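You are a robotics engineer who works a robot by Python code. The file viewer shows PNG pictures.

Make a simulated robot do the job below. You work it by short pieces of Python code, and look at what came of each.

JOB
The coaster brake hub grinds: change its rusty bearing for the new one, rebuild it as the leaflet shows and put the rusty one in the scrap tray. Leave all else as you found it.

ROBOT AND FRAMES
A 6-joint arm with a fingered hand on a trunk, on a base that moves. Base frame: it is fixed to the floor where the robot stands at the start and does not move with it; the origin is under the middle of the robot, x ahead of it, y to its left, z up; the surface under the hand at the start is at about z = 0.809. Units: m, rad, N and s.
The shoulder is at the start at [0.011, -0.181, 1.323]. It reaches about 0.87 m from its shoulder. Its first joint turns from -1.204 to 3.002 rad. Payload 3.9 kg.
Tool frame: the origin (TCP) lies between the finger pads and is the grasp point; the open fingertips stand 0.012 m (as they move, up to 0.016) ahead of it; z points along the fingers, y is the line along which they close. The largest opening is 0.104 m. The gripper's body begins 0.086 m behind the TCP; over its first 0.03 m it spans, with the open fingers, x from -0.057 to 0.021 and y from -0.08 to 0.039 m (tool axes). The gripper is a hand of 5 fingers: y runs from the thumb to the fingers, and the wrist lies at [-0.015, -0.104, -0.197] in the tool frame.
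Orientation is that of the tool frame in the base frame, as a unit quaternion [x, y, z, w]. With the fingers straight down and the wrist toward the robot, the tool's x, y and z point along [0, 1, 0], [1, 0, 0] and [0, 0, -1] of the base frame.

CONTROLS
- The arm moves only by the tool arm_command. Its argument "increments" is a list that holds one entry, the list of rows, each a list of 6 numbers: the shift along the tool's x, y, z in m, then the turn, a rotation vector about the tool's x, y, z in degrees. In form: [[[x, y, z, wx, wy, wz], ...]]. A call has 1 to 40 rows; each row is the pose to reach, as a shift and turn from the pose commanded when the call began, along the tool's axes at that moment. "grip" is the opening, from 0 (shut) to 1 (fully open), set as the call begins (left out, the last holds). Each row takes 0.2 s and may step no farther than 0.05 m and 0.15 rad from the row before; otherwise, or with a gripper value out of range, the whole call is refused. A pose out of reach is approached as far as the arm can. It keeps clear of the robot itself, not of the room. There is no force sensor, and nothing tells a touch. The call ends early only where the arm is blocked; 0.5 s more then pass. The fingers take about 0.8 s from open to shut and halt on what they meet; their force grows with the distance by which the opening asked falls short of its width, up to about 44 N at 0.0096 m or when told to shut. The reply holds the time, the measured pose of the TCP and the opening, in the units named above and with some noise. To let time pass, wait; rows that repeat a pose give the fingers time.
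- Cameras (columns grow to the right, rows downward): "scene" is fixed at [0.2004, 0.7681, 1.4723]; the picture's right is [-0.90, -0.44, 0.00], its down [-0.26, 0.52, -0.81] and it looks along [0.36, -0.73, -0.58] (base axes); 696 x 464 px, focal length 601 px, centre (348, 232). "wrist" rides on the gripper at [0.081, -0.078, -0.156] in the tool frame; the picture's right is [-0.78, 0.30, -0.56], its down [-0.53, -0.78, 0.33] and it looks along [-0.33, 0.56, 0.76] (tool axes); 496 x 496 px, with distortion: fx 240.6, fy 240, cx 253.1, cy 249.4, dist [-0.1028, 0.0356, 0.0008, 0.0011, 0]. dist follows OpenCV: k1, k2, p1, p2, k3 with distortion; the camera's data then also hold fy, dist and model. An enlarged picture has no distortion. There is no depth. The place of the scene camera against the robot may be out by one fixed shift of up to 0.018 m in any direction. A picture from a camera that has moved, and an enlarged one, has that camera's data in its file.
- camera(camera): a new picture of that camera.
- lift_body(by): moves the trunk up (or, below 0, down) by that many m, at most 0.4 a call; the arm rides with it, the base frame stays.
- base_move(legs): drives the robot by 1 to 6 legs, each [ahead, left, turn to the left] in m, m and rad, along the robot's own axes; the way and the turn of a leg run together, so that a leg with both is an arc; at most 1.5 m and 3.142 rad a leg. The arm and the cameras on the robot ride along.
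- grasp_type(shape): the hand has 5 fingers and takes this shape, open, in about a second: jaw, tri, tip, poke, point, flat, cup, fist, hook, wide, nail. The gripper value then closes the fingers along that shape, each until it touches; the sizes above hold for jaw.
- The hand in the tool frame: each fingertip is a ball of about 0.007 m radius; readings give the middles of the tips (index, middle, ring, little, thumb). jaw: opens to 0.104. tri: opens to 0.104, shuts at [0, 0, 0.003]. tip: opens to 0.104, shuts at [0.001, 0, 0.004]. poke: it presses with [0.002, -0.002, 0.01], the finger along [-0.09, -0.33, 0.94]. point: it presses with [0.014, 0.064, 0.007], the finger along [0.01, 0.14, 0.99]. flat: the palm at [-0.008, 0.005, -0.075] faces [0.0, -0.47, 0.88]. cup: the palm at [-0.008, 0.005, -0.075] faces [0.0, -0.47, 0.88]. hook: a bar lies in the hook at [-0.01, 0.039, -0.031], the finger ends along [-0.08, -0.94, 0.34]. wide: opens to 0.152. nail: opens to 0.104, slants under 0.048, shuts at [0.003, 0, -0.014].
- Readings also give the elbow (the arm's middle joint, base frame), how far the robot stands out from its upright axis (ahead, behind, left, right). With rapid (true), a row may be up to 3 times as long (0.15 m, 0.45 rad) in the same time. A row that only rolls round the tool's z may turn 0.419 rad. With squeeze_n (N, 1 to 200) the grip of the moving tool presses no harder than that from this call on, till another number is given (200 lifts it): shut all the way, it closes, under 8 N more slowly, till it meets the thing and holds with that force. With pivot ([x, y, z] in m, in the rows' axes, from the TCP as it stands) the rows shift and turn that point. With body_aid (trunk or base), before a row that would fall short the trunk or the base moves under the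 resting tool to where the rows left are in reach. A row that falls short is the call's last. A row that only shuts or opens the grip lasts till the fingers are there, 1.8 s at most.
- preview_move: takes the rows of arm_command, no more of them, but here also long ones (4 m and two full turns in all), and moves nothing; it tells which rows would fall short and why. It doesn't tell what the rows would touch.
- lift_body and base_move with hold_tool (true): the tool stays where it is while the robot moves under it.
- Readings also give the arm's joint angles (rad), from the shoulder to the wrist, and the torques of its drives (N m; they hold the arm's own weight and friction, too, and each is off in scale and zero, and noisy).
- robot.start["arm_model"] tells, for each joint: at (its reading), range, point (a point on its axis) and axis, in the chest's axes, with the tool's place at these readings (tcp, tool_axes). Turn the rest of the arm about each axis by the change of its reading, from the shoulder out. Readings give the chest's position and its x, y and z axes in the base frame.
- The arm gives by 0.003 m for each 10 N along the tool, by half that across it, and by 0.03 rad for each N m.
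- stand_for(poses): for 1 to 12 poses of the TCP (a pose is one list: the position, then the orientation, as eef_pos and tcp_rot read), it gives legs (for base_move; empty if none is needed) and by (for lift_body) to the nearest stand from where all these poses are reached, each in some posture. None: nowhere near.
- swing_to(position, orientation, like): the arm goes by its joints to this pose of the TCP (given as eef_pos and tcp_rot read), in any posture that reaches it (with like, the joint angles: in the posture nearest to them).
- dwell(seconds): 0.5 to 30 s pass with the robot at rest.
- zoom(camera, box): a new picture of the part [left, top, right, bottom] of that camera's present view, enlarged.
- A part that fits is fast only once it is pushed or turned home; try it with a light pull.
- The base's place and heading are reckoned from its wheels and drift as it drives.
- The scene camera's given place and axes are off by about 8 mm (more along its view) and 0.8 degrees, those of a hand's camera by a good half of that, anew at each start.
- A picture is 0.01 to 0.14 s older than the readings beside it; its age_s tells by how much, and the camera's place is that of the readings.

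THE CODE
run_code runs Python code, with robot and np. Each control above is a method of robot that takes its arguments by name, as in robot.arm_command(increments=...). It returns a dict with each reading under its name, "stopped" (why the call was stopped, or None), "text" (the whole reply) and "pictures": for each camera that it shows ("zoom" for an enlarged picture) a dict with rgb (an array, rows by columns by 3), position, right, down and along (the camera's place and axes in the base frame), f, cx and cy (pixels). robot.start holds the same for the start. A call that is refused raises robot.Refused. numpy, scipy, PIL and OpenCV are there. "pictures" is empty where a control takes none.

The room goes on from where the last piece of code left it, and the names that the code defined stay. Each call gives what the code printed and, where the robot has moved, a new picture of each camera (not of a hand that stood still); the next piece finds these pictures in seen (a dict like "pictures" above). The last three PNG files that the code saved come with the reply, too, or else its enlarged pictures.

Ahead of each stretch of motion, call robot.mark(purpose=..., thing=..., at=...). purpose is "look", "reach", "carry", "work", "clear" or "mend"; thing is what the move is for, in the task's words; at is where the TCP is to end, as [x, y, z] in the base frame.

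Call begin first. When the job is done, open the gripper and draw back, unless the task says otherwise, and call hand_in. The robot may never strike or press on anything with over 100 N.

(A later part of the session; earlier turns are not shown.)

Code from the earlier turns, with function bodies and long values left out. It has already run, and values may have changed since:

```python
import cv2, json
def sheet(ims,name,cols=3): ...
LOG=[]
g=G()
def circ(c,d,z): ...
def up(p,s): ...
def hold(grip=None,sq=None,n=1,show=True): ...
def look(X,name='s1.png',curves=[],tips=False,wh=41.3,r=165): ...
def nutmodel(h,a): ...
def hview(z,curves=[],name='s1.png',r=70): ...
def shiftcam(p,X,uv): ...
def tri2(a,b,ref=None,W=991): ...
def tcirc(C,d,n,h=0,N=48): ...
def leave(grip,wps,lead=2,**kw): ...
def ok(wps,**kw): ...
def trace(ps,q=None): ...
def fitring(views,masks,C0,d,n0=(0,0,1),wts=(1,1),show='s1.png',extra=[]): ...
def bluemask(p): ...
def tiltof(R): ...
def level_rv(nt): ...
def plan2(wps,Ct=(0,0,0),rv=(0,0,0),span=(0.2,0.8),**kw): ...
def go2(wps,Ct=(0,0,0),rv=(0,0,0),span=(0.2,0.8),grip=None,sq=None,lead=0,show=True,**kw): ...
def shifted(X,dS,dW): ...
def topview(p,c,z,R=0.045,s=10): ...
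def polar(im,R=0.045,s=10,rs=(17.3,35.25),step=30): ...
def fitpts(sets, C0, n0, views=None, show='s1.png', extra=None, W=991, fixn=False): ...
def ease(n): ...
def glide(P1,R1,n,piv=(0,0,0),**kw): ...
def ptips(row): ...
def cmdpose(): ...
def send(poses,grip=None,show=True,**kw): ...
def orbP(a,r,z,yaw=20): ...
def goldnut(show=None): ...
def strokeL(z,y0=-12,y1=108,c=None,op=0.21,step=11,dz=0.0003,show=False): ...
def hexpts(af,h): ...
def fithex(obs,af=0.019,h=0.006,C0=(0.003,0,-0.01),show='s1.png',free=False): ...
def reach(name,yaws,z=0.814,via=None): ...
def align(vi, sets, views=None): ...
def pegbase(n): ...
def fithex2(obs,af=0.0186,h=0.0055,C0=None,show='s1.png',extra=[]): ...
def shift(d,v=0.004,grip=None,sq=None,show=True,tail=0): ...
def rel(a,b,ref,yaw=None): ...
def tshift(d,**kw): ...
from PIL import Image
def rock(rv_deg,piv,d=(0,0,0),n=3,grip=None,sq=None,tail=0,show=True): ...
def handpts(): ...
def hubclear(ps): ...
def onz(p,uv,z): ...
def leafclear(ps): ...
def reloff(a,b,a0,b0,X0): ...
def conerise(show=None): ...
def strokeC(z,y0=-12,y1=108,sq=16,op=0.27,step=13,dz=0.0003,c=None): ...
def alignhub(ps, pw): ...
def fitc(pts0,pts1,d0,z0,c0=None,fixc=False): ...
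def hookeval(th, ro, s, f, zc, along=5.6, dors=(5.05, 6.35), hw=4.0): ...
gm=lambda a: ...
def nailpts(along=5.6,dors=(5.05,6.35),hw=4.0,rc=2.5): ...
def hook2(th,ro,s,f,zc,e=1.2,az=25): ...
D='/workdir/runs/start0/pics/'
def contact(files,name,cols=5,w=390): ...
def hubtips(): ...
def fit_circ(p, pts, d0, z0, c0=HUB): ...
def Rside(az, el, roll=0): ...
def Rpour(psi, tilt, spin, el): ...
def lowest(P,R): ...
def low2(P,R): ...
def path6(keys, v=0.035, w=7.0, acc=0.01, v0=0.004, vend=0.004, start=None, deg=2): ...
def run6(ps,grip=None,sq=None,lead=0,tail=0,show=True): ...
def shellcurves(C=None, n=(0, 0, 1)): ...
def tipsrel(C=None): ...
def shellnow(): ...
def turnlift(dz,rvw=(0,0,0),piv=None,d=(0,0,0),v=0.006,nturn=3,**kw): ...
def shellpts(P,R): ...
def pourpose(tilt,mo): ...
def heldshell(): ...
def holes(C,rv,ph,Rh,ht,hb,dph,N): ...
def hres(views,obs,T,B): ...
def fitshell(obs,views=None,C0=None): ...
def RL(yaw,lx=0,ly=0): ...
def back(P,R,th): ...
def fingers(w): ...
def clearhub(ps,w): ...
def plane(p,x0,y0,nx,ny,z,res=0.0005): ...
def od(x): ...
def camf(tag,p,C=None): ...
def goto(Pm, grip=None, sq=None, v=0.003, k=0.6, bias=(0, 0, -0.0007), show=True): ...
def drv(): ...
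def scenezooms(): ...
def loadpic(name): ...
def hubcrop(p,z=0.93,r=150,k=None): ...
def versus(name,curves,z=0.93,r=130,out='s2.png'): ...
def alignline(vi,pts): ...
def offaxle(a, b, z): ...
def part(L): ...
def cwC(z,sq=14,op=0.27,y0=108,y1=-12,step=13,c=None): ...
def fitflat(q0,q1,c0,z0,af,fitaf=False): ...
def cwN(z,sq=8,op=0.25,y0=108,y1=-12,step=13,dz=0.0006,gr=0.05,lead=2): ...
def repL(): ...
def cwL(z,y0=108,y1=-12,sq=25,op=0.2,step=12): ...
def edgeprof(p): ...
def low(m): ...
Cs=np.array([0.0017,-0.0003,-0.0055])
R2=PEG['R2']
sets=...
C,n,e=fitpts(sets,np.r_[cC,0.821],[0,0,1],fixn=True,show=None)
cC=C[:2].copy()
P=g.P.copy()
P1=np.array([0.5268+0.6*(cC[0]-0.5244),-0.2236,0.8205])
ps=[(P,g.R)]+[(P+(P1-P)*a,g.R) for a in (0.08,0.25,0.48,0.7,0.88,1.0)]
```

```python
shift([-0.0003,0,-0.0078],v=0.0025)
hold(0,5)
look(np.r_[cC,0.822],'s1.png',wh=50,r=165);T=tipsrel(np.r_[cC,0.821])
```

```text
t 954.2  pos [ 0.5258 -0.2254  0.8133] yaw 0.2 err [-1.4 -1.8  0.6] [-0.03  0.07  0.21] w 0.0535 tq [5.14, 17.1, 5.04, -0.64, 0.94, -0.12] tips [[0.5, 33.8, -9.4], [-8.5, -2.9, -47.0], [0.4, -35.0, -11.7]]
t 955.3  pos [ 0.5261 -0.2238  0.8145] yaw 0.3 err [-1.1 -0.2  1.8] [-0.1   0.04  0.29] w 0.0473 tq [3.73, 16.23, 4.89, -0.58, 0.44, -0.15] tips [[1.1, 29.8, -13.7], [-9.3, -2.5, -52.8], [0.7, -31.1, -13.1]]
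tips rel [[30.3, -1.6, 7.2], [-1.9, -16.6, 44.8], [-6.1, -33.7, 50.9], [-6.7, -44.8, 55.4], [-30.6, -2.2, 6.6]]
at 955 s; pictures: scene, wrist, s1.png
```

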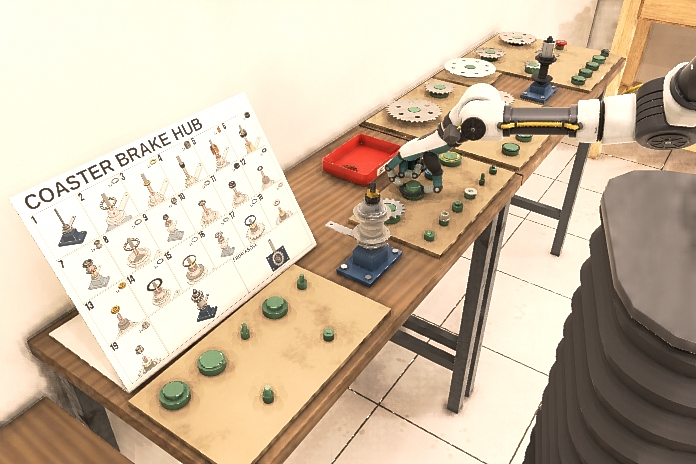

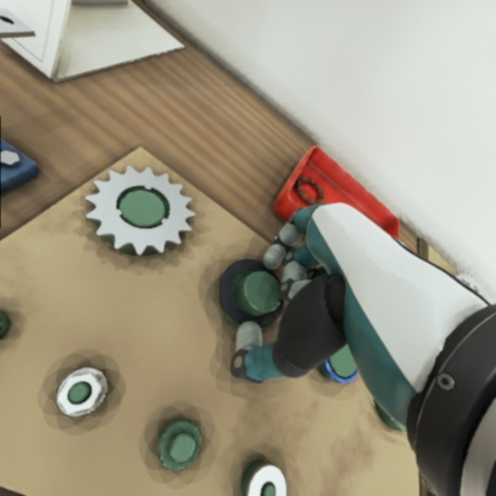

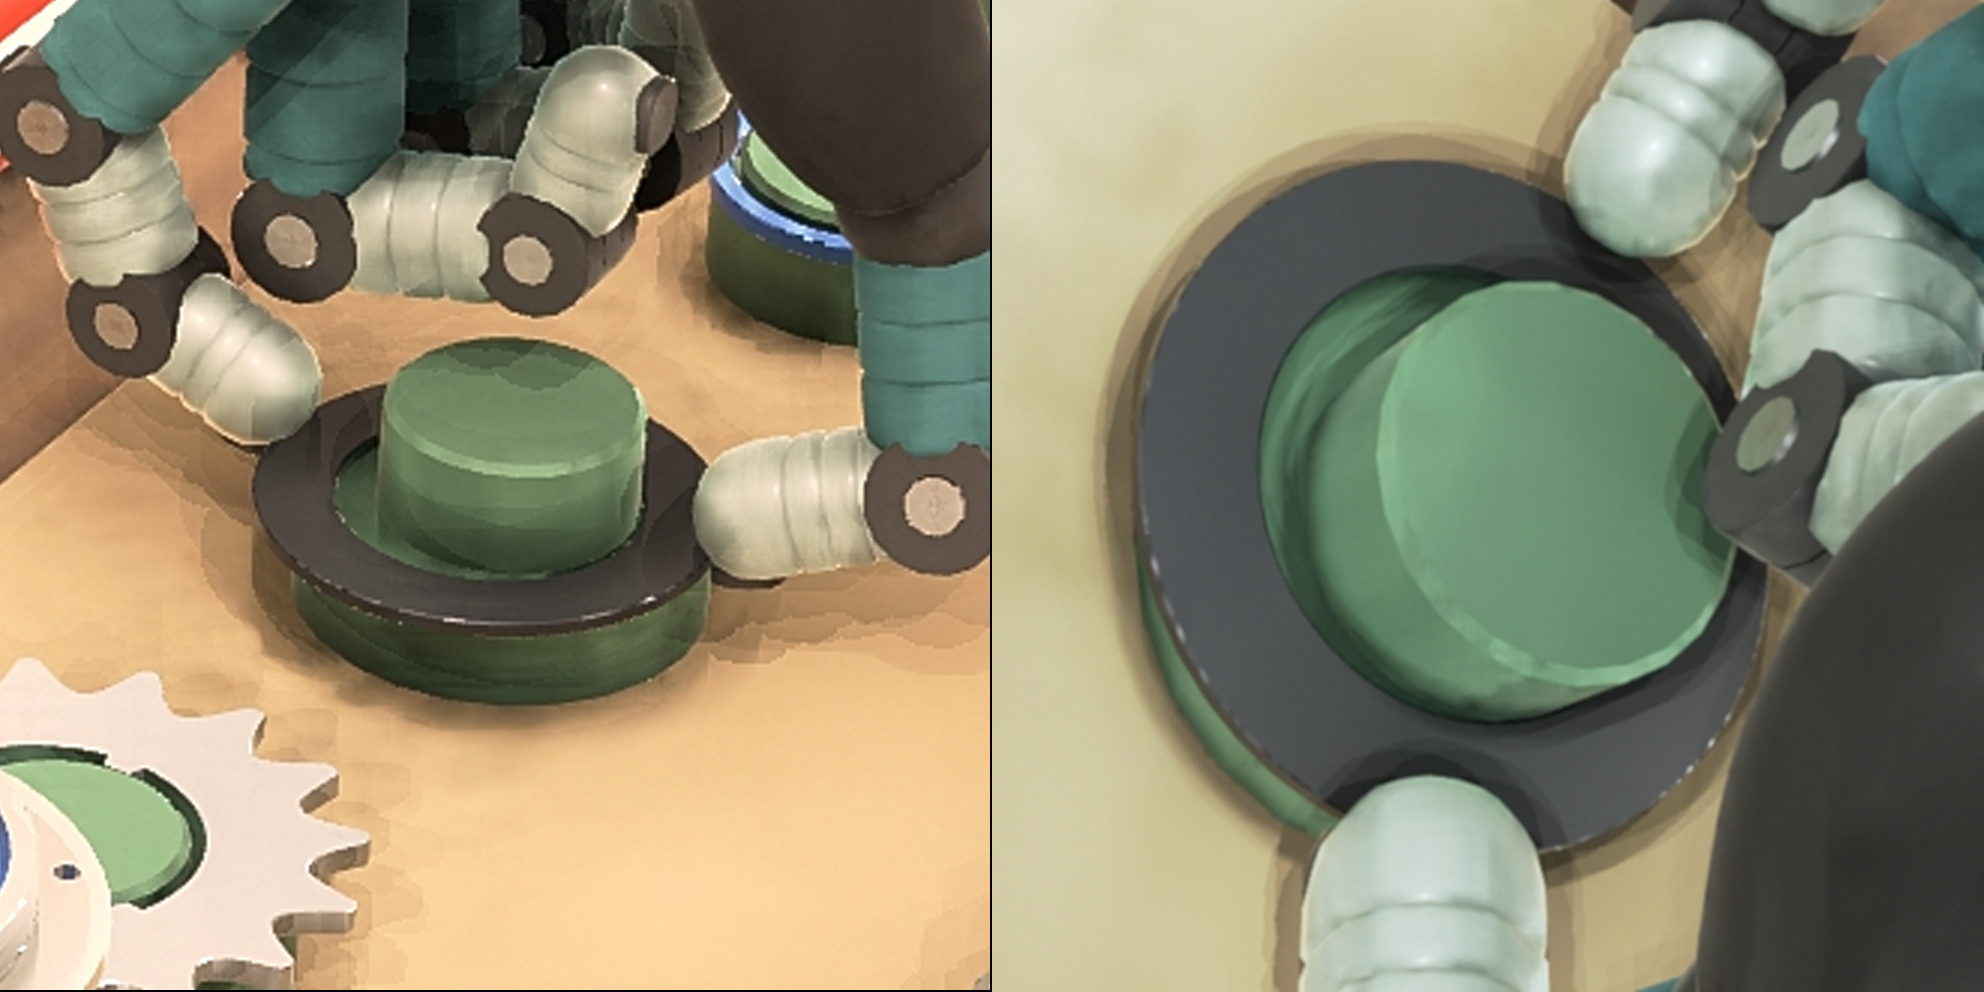

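```python
import glob,os
fs=sorted(glob.glob(D+'*_zoom.png'),key=lambda f:int(os.path.basename(f).split('_')[0]))
sel=[f for f in fs if 1630<=int(os.path.basename(f).split('_')[0])<=1685]
print([os.path.basename(f) for f in sel])
ims=[]
for f in sel[:12]:
    a=np.array(Image.open(f).convert('RGB'));s=495/max(a.shape[:2]);a=cv2.resize(a,None,fx=s,fy=s,interpolation=cv2.INTER_AREA);cv2.putText(a,os.path.basename(f),(5,20),0,0.6,(0,0,255),2);ims.append(a)
sheet(ims,'s2.png',cols=4)
for L in LOG:
    if L.get('shape')=='nail' and 0.044<L['gripper_width']<0.056 and L['time_s']<700:
        print(L['time_s'],L['cam'][0].round(4),L['cmd'][0].round(4),L['gripper_width'],(np.array(L['fingertips'])[[0,4]]*1e3).round(1).tolist())
```

```text
['1633_zoom.png', '1635_zoom.png', '1640_zoom.png', '1642_zoom.png', '1645_zoom.png', '1647_zoom.png', '1652_zoom.png', '1654_zoom.png', '1662_zoom.png', '1664_zoom.png', '1671_zoom.png', '1673_zoom.png']
223.4 [ 0.5124 -0.3191  0.816 ] [ 0.5132 -0.3196  0.8157] 0.0445 [[0.8, 30.2, -14.3], [0.4, -31.4, -14.7]]
226.7 [0.5126 0.0175 0.9906] [0.5127 0.0159 0.99  ] 0.0445 [[0.8, 30.2, -14.3], [0.4, -31.4, -14.7]]
551.4 [0.5122 0.017  0.9236] [0.5141 0.017  0.9235] 0.0507 [[-0.5, 33.3, -11.7], [0.0, -33.5, -12.5]]
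552.6 [0.5136 0.018  0.9183] [0.5144 0.0178 0.9157] 0.0507 [[-0.5, 33.3, -11.7], [0.0, -33.5, -12.5]]
553.8 [0.5134 0.0178 0.9181] [0.5144 0.0178 0.9157] 0.0494 [[1.3, 30.1, -12.9], [1.1, -30.9, -13.8]]
555.4 [0.5133 0.0179 0.9328] [0.5137 0.0174 0.9317] 0.0494 [[0.3, 31.0, -13.0], [0.3, -31.1, -14.5]]
559.0 [ 0.5254 -0.2203  0.8347] [ 0.5263 -0.2204  0.8349] 0.0495 [[1.6, 29.5, -13.1], [1.3, -30.5, -13.3]]
560.2 [ 0.5243 -0.2199  0.8164] [ 0.5263 -0.2206  0.8151] 0.0495 [[1.6, 29.5, -13.1], [1.3, -30.5, -13.3]]
561.0 [ 0.5244 -0.2199  0.8167] [ 0.5263 -0.2206  0.8151] 0.0521 [[1.6, 32.2, -10.9], [0.3, -32.1, -11.3]]
563.7 [0.513  0.0171 0.9918] [0.5119 0.0165 0.99  ] 0.0528 [[-0.2, 33.2, -10.0], [0.9, -33.5, -11.7]]
at 955 s; pictures: s2.png
```

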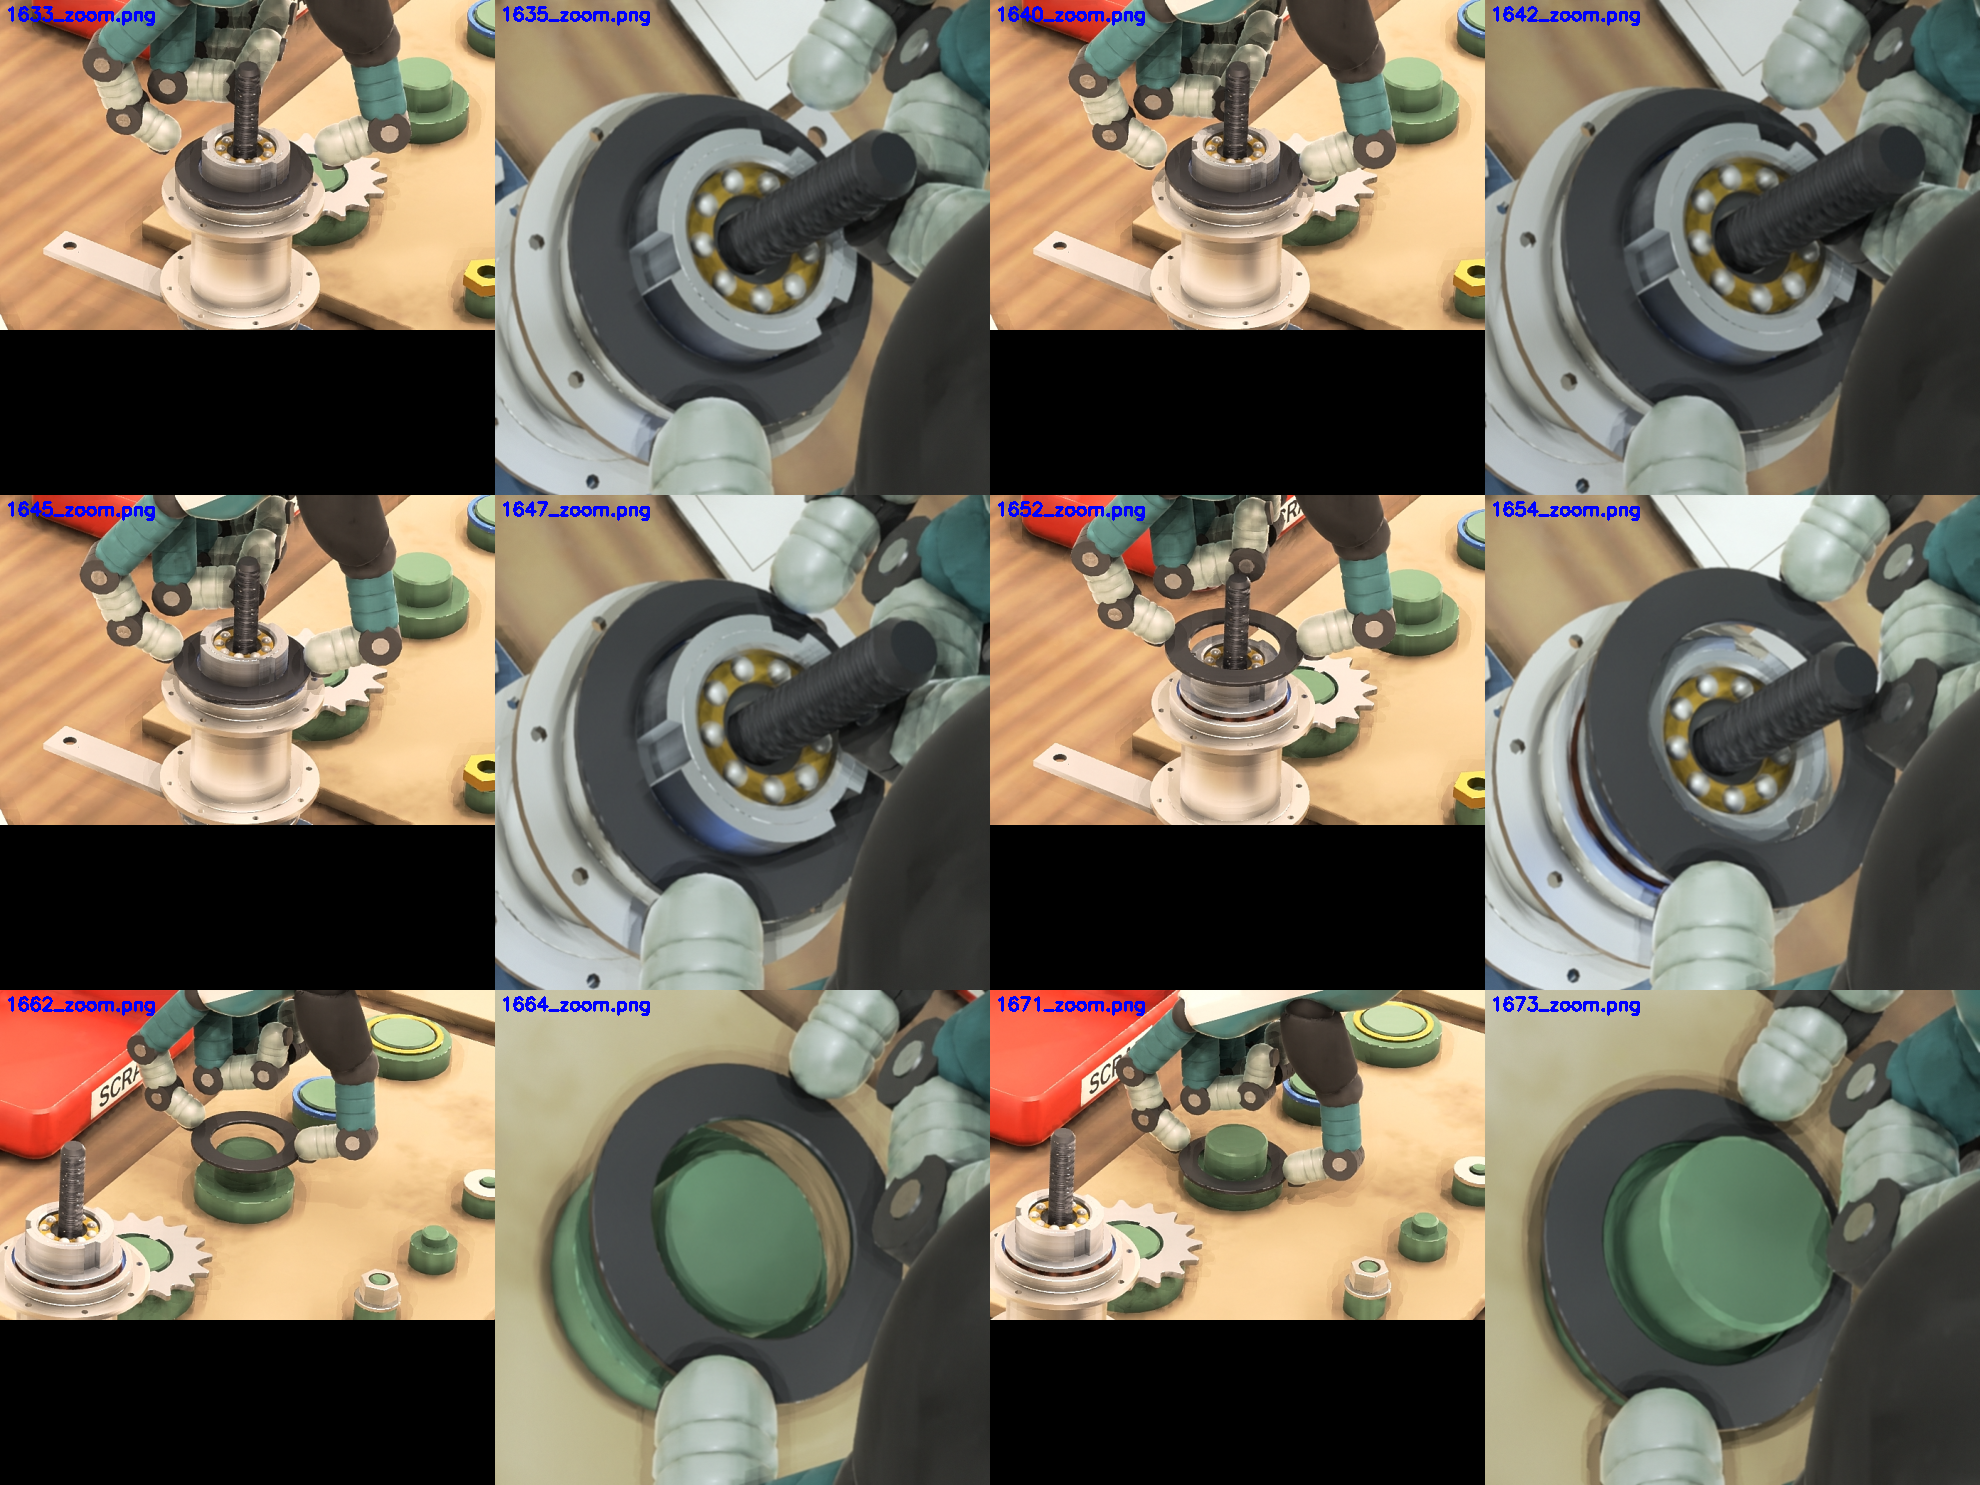

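```python
P=g.P.copy()
send([(P+d,g.R) for d in np.array([[-0.001,0,0.0003],[-0.002,0,0.001],[-0.0025,0,0.0025],[-0.0025,0,0.0045],[-0.0025,0,0.006]])])
look(np.r_[cC,0.825],'s1.png',wh=50,r=130)
```

```text
t 956.7  pos [ 0.5217 -0.2254  0.8192] yaw 0.1 err [-3.  -1.8  0.5] [0.07 0.18 0.15] w 0.0439 tq [4.3, 18.17, 4.95, -0.67, 0.79, -0.19] tips [[1.1, 29.8, -13.7], [-9.4, -3.2, -56.0], [0.7, -30.7, -14.1]]
at 957 s; pictures: scene, wrist, s1.png
```

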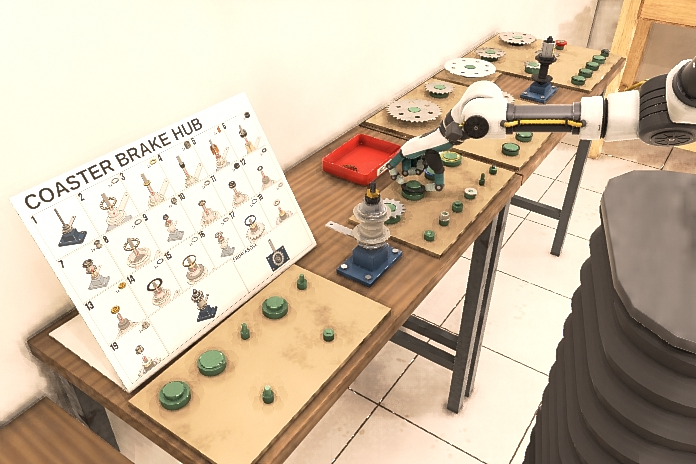

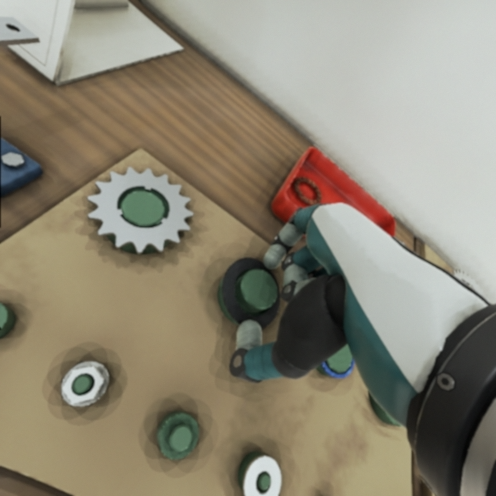

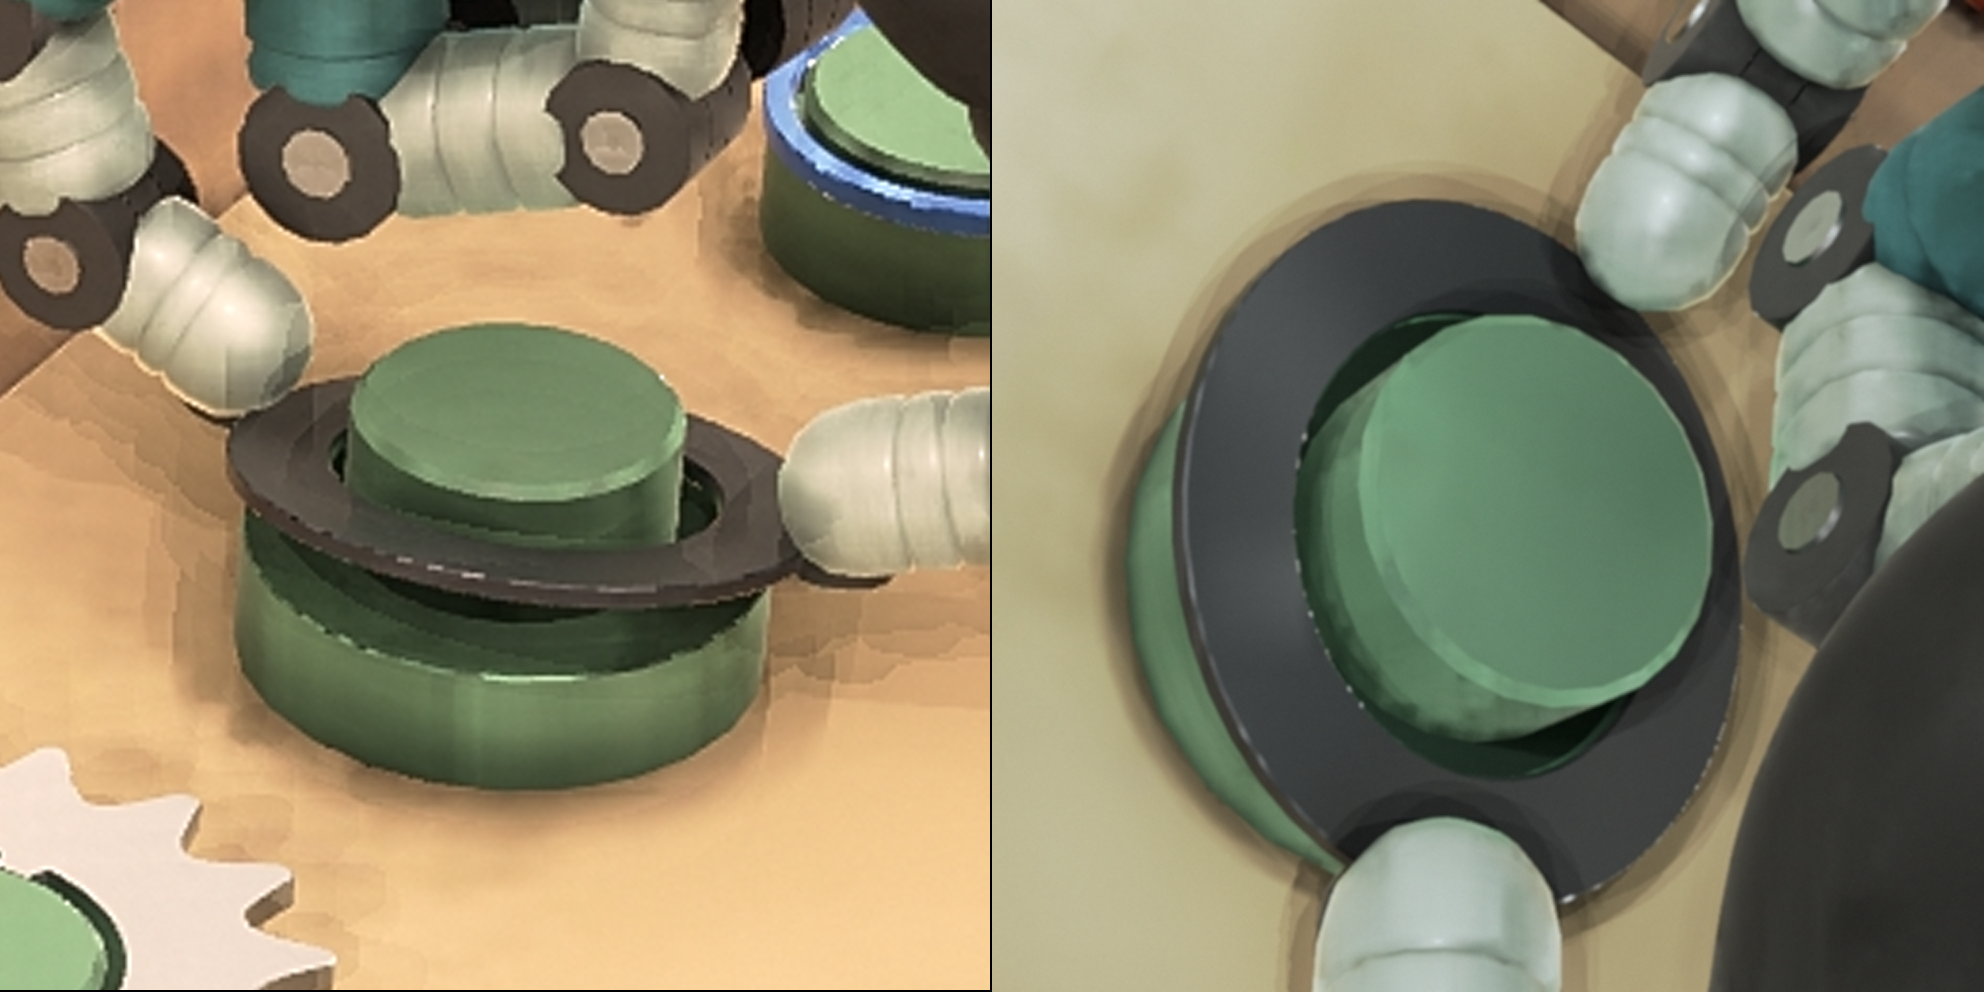

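```python
sets=[(0,0.0538,0,[(232,430),(280,392),(350,377),(690,412),(770,450),(790,558),(700,585),(600,589),(480,574),(370,547),(280,505),(235,462)]),
      (1,0.0538,0,[(1420,199),(1310,235),(1225,340),(1190,450),(1188,560),(1215,680),(1280,795),(1540,232),(1690,420),(1738,580),(1730,730),(1670,845),(1580,897)])]
C,n,e=fitpts(sets,np.r_[cC,0.825],[0,-0.2,1],extra=[(0.0538,0),(0.0355,0)])
print(C,n,e,'tool',(C-g.mP)@g.mR*1e3,'n tool',n@g.mR,np.degrees(level_rv(n@g.mR)),'off peg',(C[:2]-R2[:2])*1e3)
T=tipsrel(C)
```

```text
[ 0.521  -0.2231  0.8274] [ 0.0219 -0.2081  0.9779] 0.7226550767435598 tool [ 3.3488 -0.7394 -7.871 ] n tool [-0.0898  0.0183 -0.9958] [-1.0513 -5.1512 -0.    ] off peg [-3.2418  1.1736]
tips rel [[30.6, -2.9, 5.4], [-2.3, -18.4, 46.3], [-4.0, -34.7, 52.4], [-5.5, -45.9, 55.7], [-29.9, -3.5, 6.0]]
at 957 s; pictures: s1.png
```

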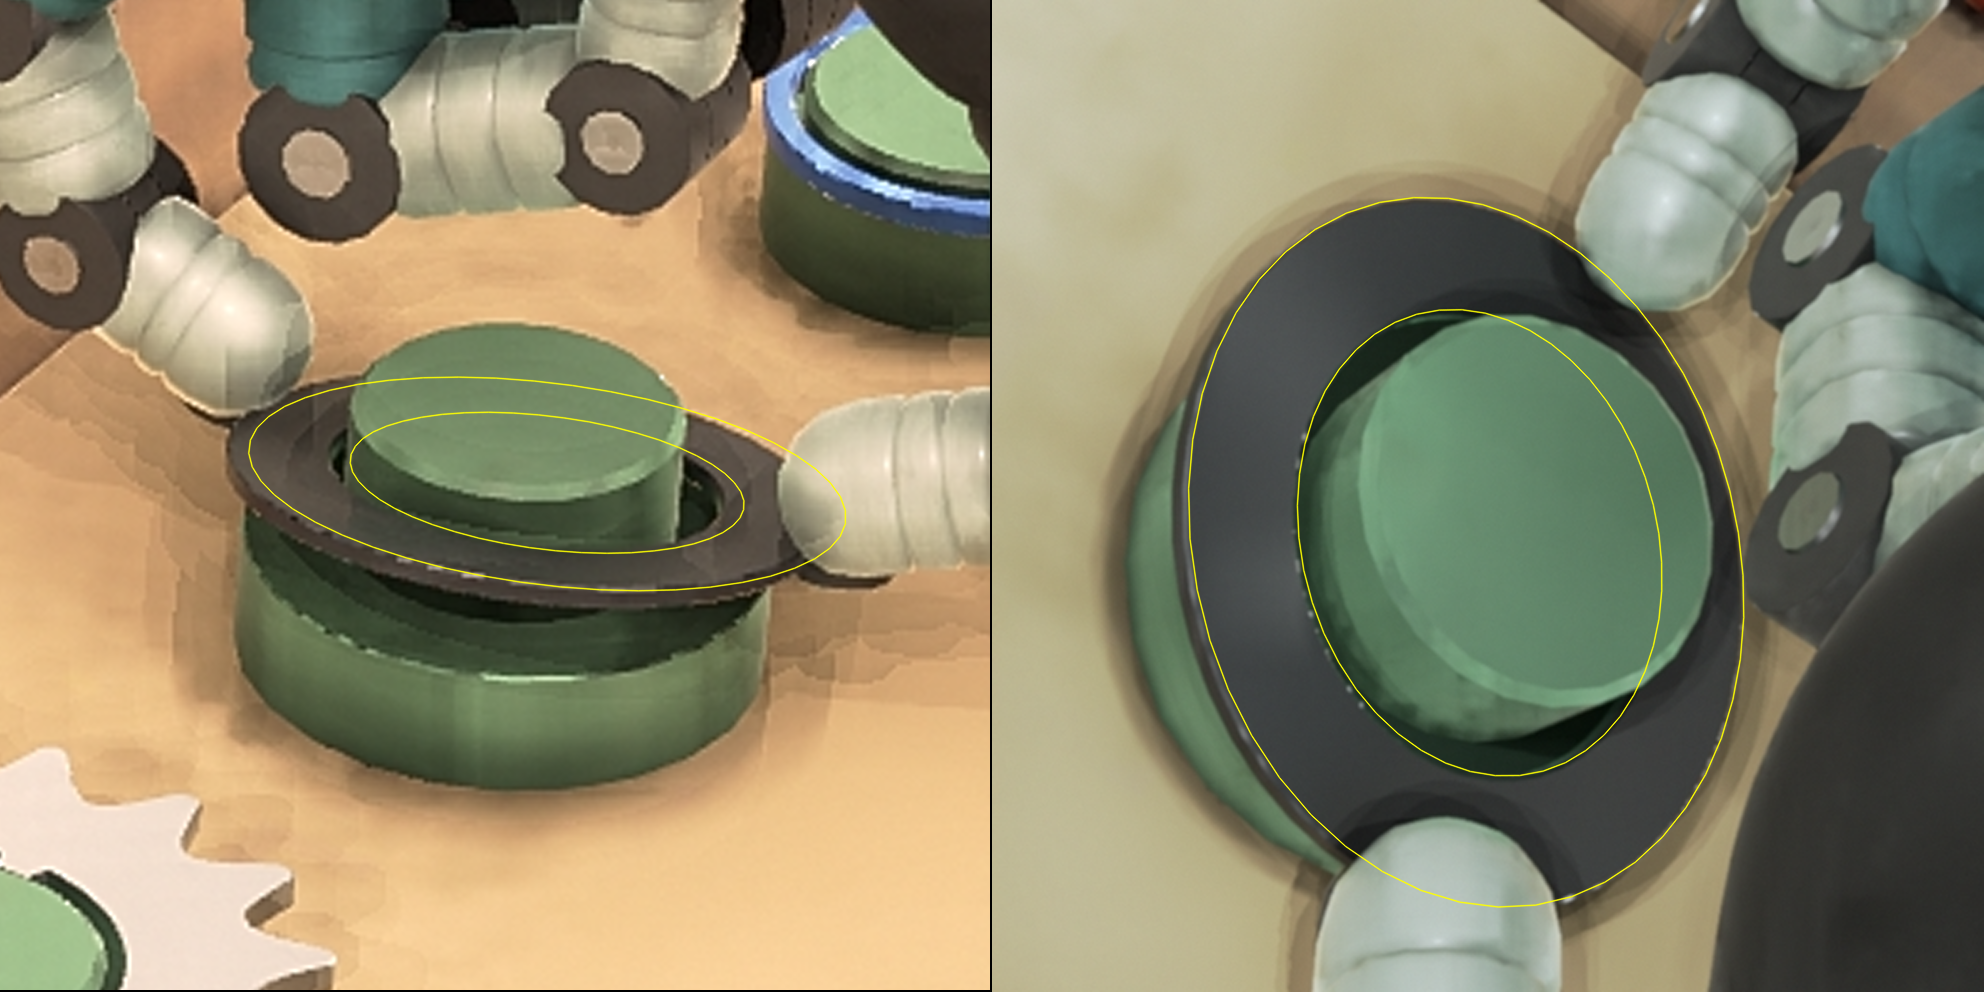

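```python
def towrist(po,pn):
    s=pn['f']/po['f'];M=np.array([[s,0,pn['cx']-s*po['cx']],[0,s,pn['cy']-s*po['cy']]]);return cv2.warpAffine(po['rgb'],M,(pn['rgb'].shape[1],pn['rgb'].shape[0]),flags=cv2.INTER_CUBIC)
pn=up(g.lb,2);po=loadpic('1664_zoom')
a=towrist(po,pn);b=pn['rgb']
ed=cv2.Canny(cv2.GaussianBlur(cv2.cvtColor(a,cv2.COLOR_RGB2GRAY),(0,0),1.5),15,40);o=b.copy();o[ed>0]=(255,255,0)
sheet([a,o],'s2.png')
```

```text
at 957 s; pictures: s2.png
```

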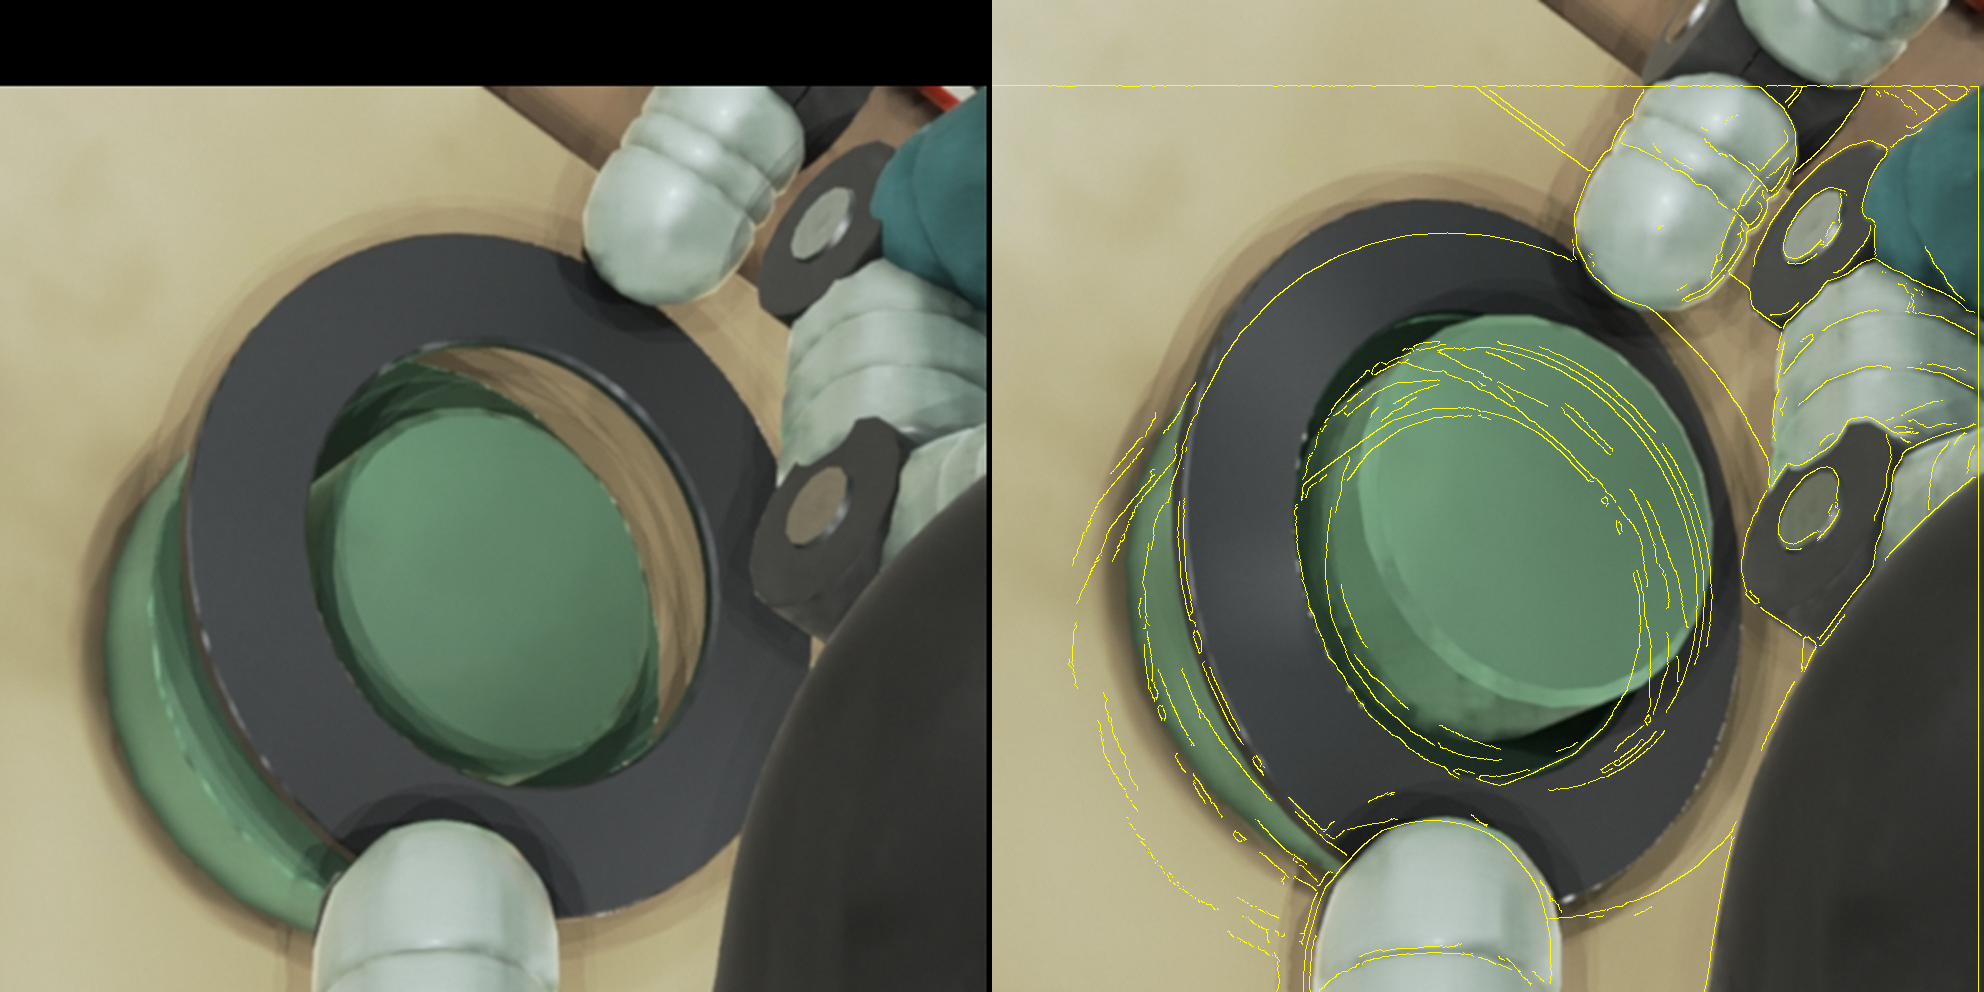

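```python
robot.mark(purpose='mend',thing='dust cap 14',at=[0.5250,-0.2212,0.8138])
shift([0.0004,0,-0.005],v=0.002,show=False)
P=g.P.copy()
send([(P,g.R)]*2+[(P+[0,0.0011,0],g.R),(P+[0,0.0022,0],g.R)],0.51)
def overlay(old,X,wh=50,r=130,name='s1.png'):
    look(X,name,wh=wh,r=r)
    pn=up(g.lb,2);a=towrist(loadpic(old),pn)
    ed=cv2.Canny(cv2.GaussianBlur(cv2.cvtColor(a,cv2.COLOR_RGB2GRAY),(0,0),1.5),25,60);o=pn['rgb'].copy();o[ed>0]=(255,255,0)
    sheet([g.views[0],o],name)
overlay('1664_zoom',np.r_[cC,0.822])
```

```text
t 959.4  pos [ 0.5233 -0.2226  0.8125] yaw 0.2 err [-1.8 -1.2 -1.2] [-0.07  0.14  0.19] w 0.0536 tq [4.42, 16.9, 5.38, -0.77, 0.89, -0.11] tips [[-0.2, 33.1, -10.0], [-8.5, -4.4, -47.8], [0.6, -35.4, -10.9]]
at 959 s; pictures: scene, wrist, s1.png
```

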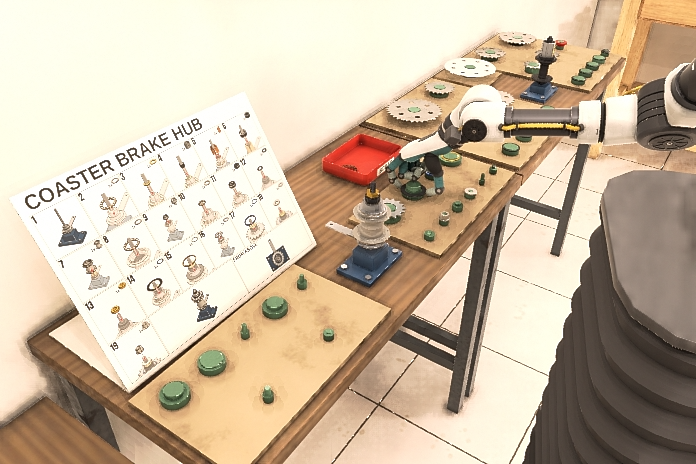

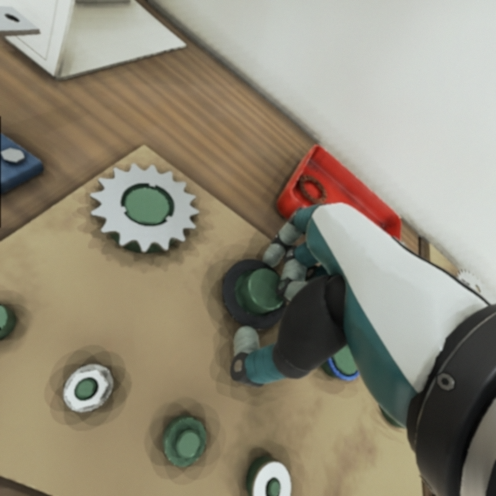

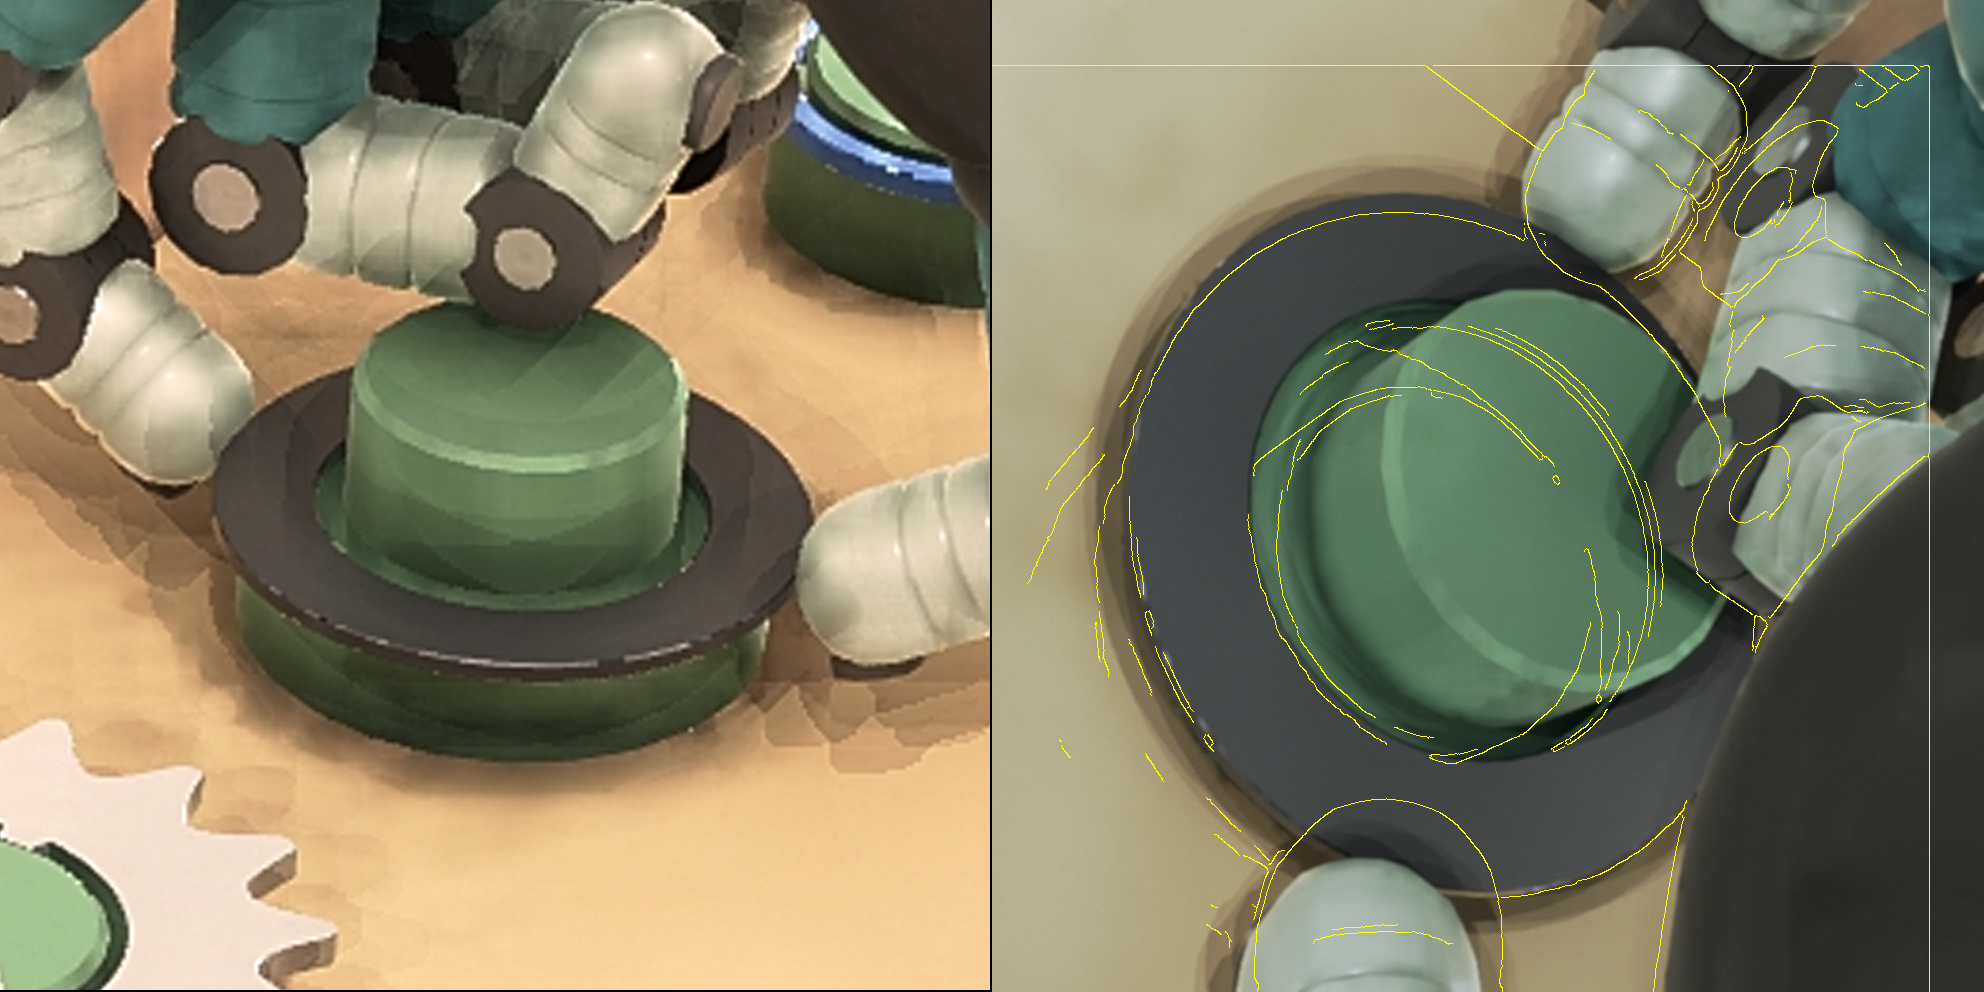

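```python
shift([-0.0002,0.0007,0.0010],v=0.002,show=False)
hold(0,5)
overlay('1664_zoom',np.r_[cC,0.822])
```

```text
t 961.1  pos [ 0.5222 -0.2216  0.8151] yaw 0.2 err [-2.7 -0.9  0.4] [0.04 0.18 0.22] w 0.0496 tq [4.55, 16.24, 4.63, -0.72, 0.48, -0.08] tips [[0.4, 30.1, -12.6], [-9.2, -4.3, -53.5], [0.1, -31.2, -13.0]]
at 961 s; pictures: scene, wrist, s1.png
```

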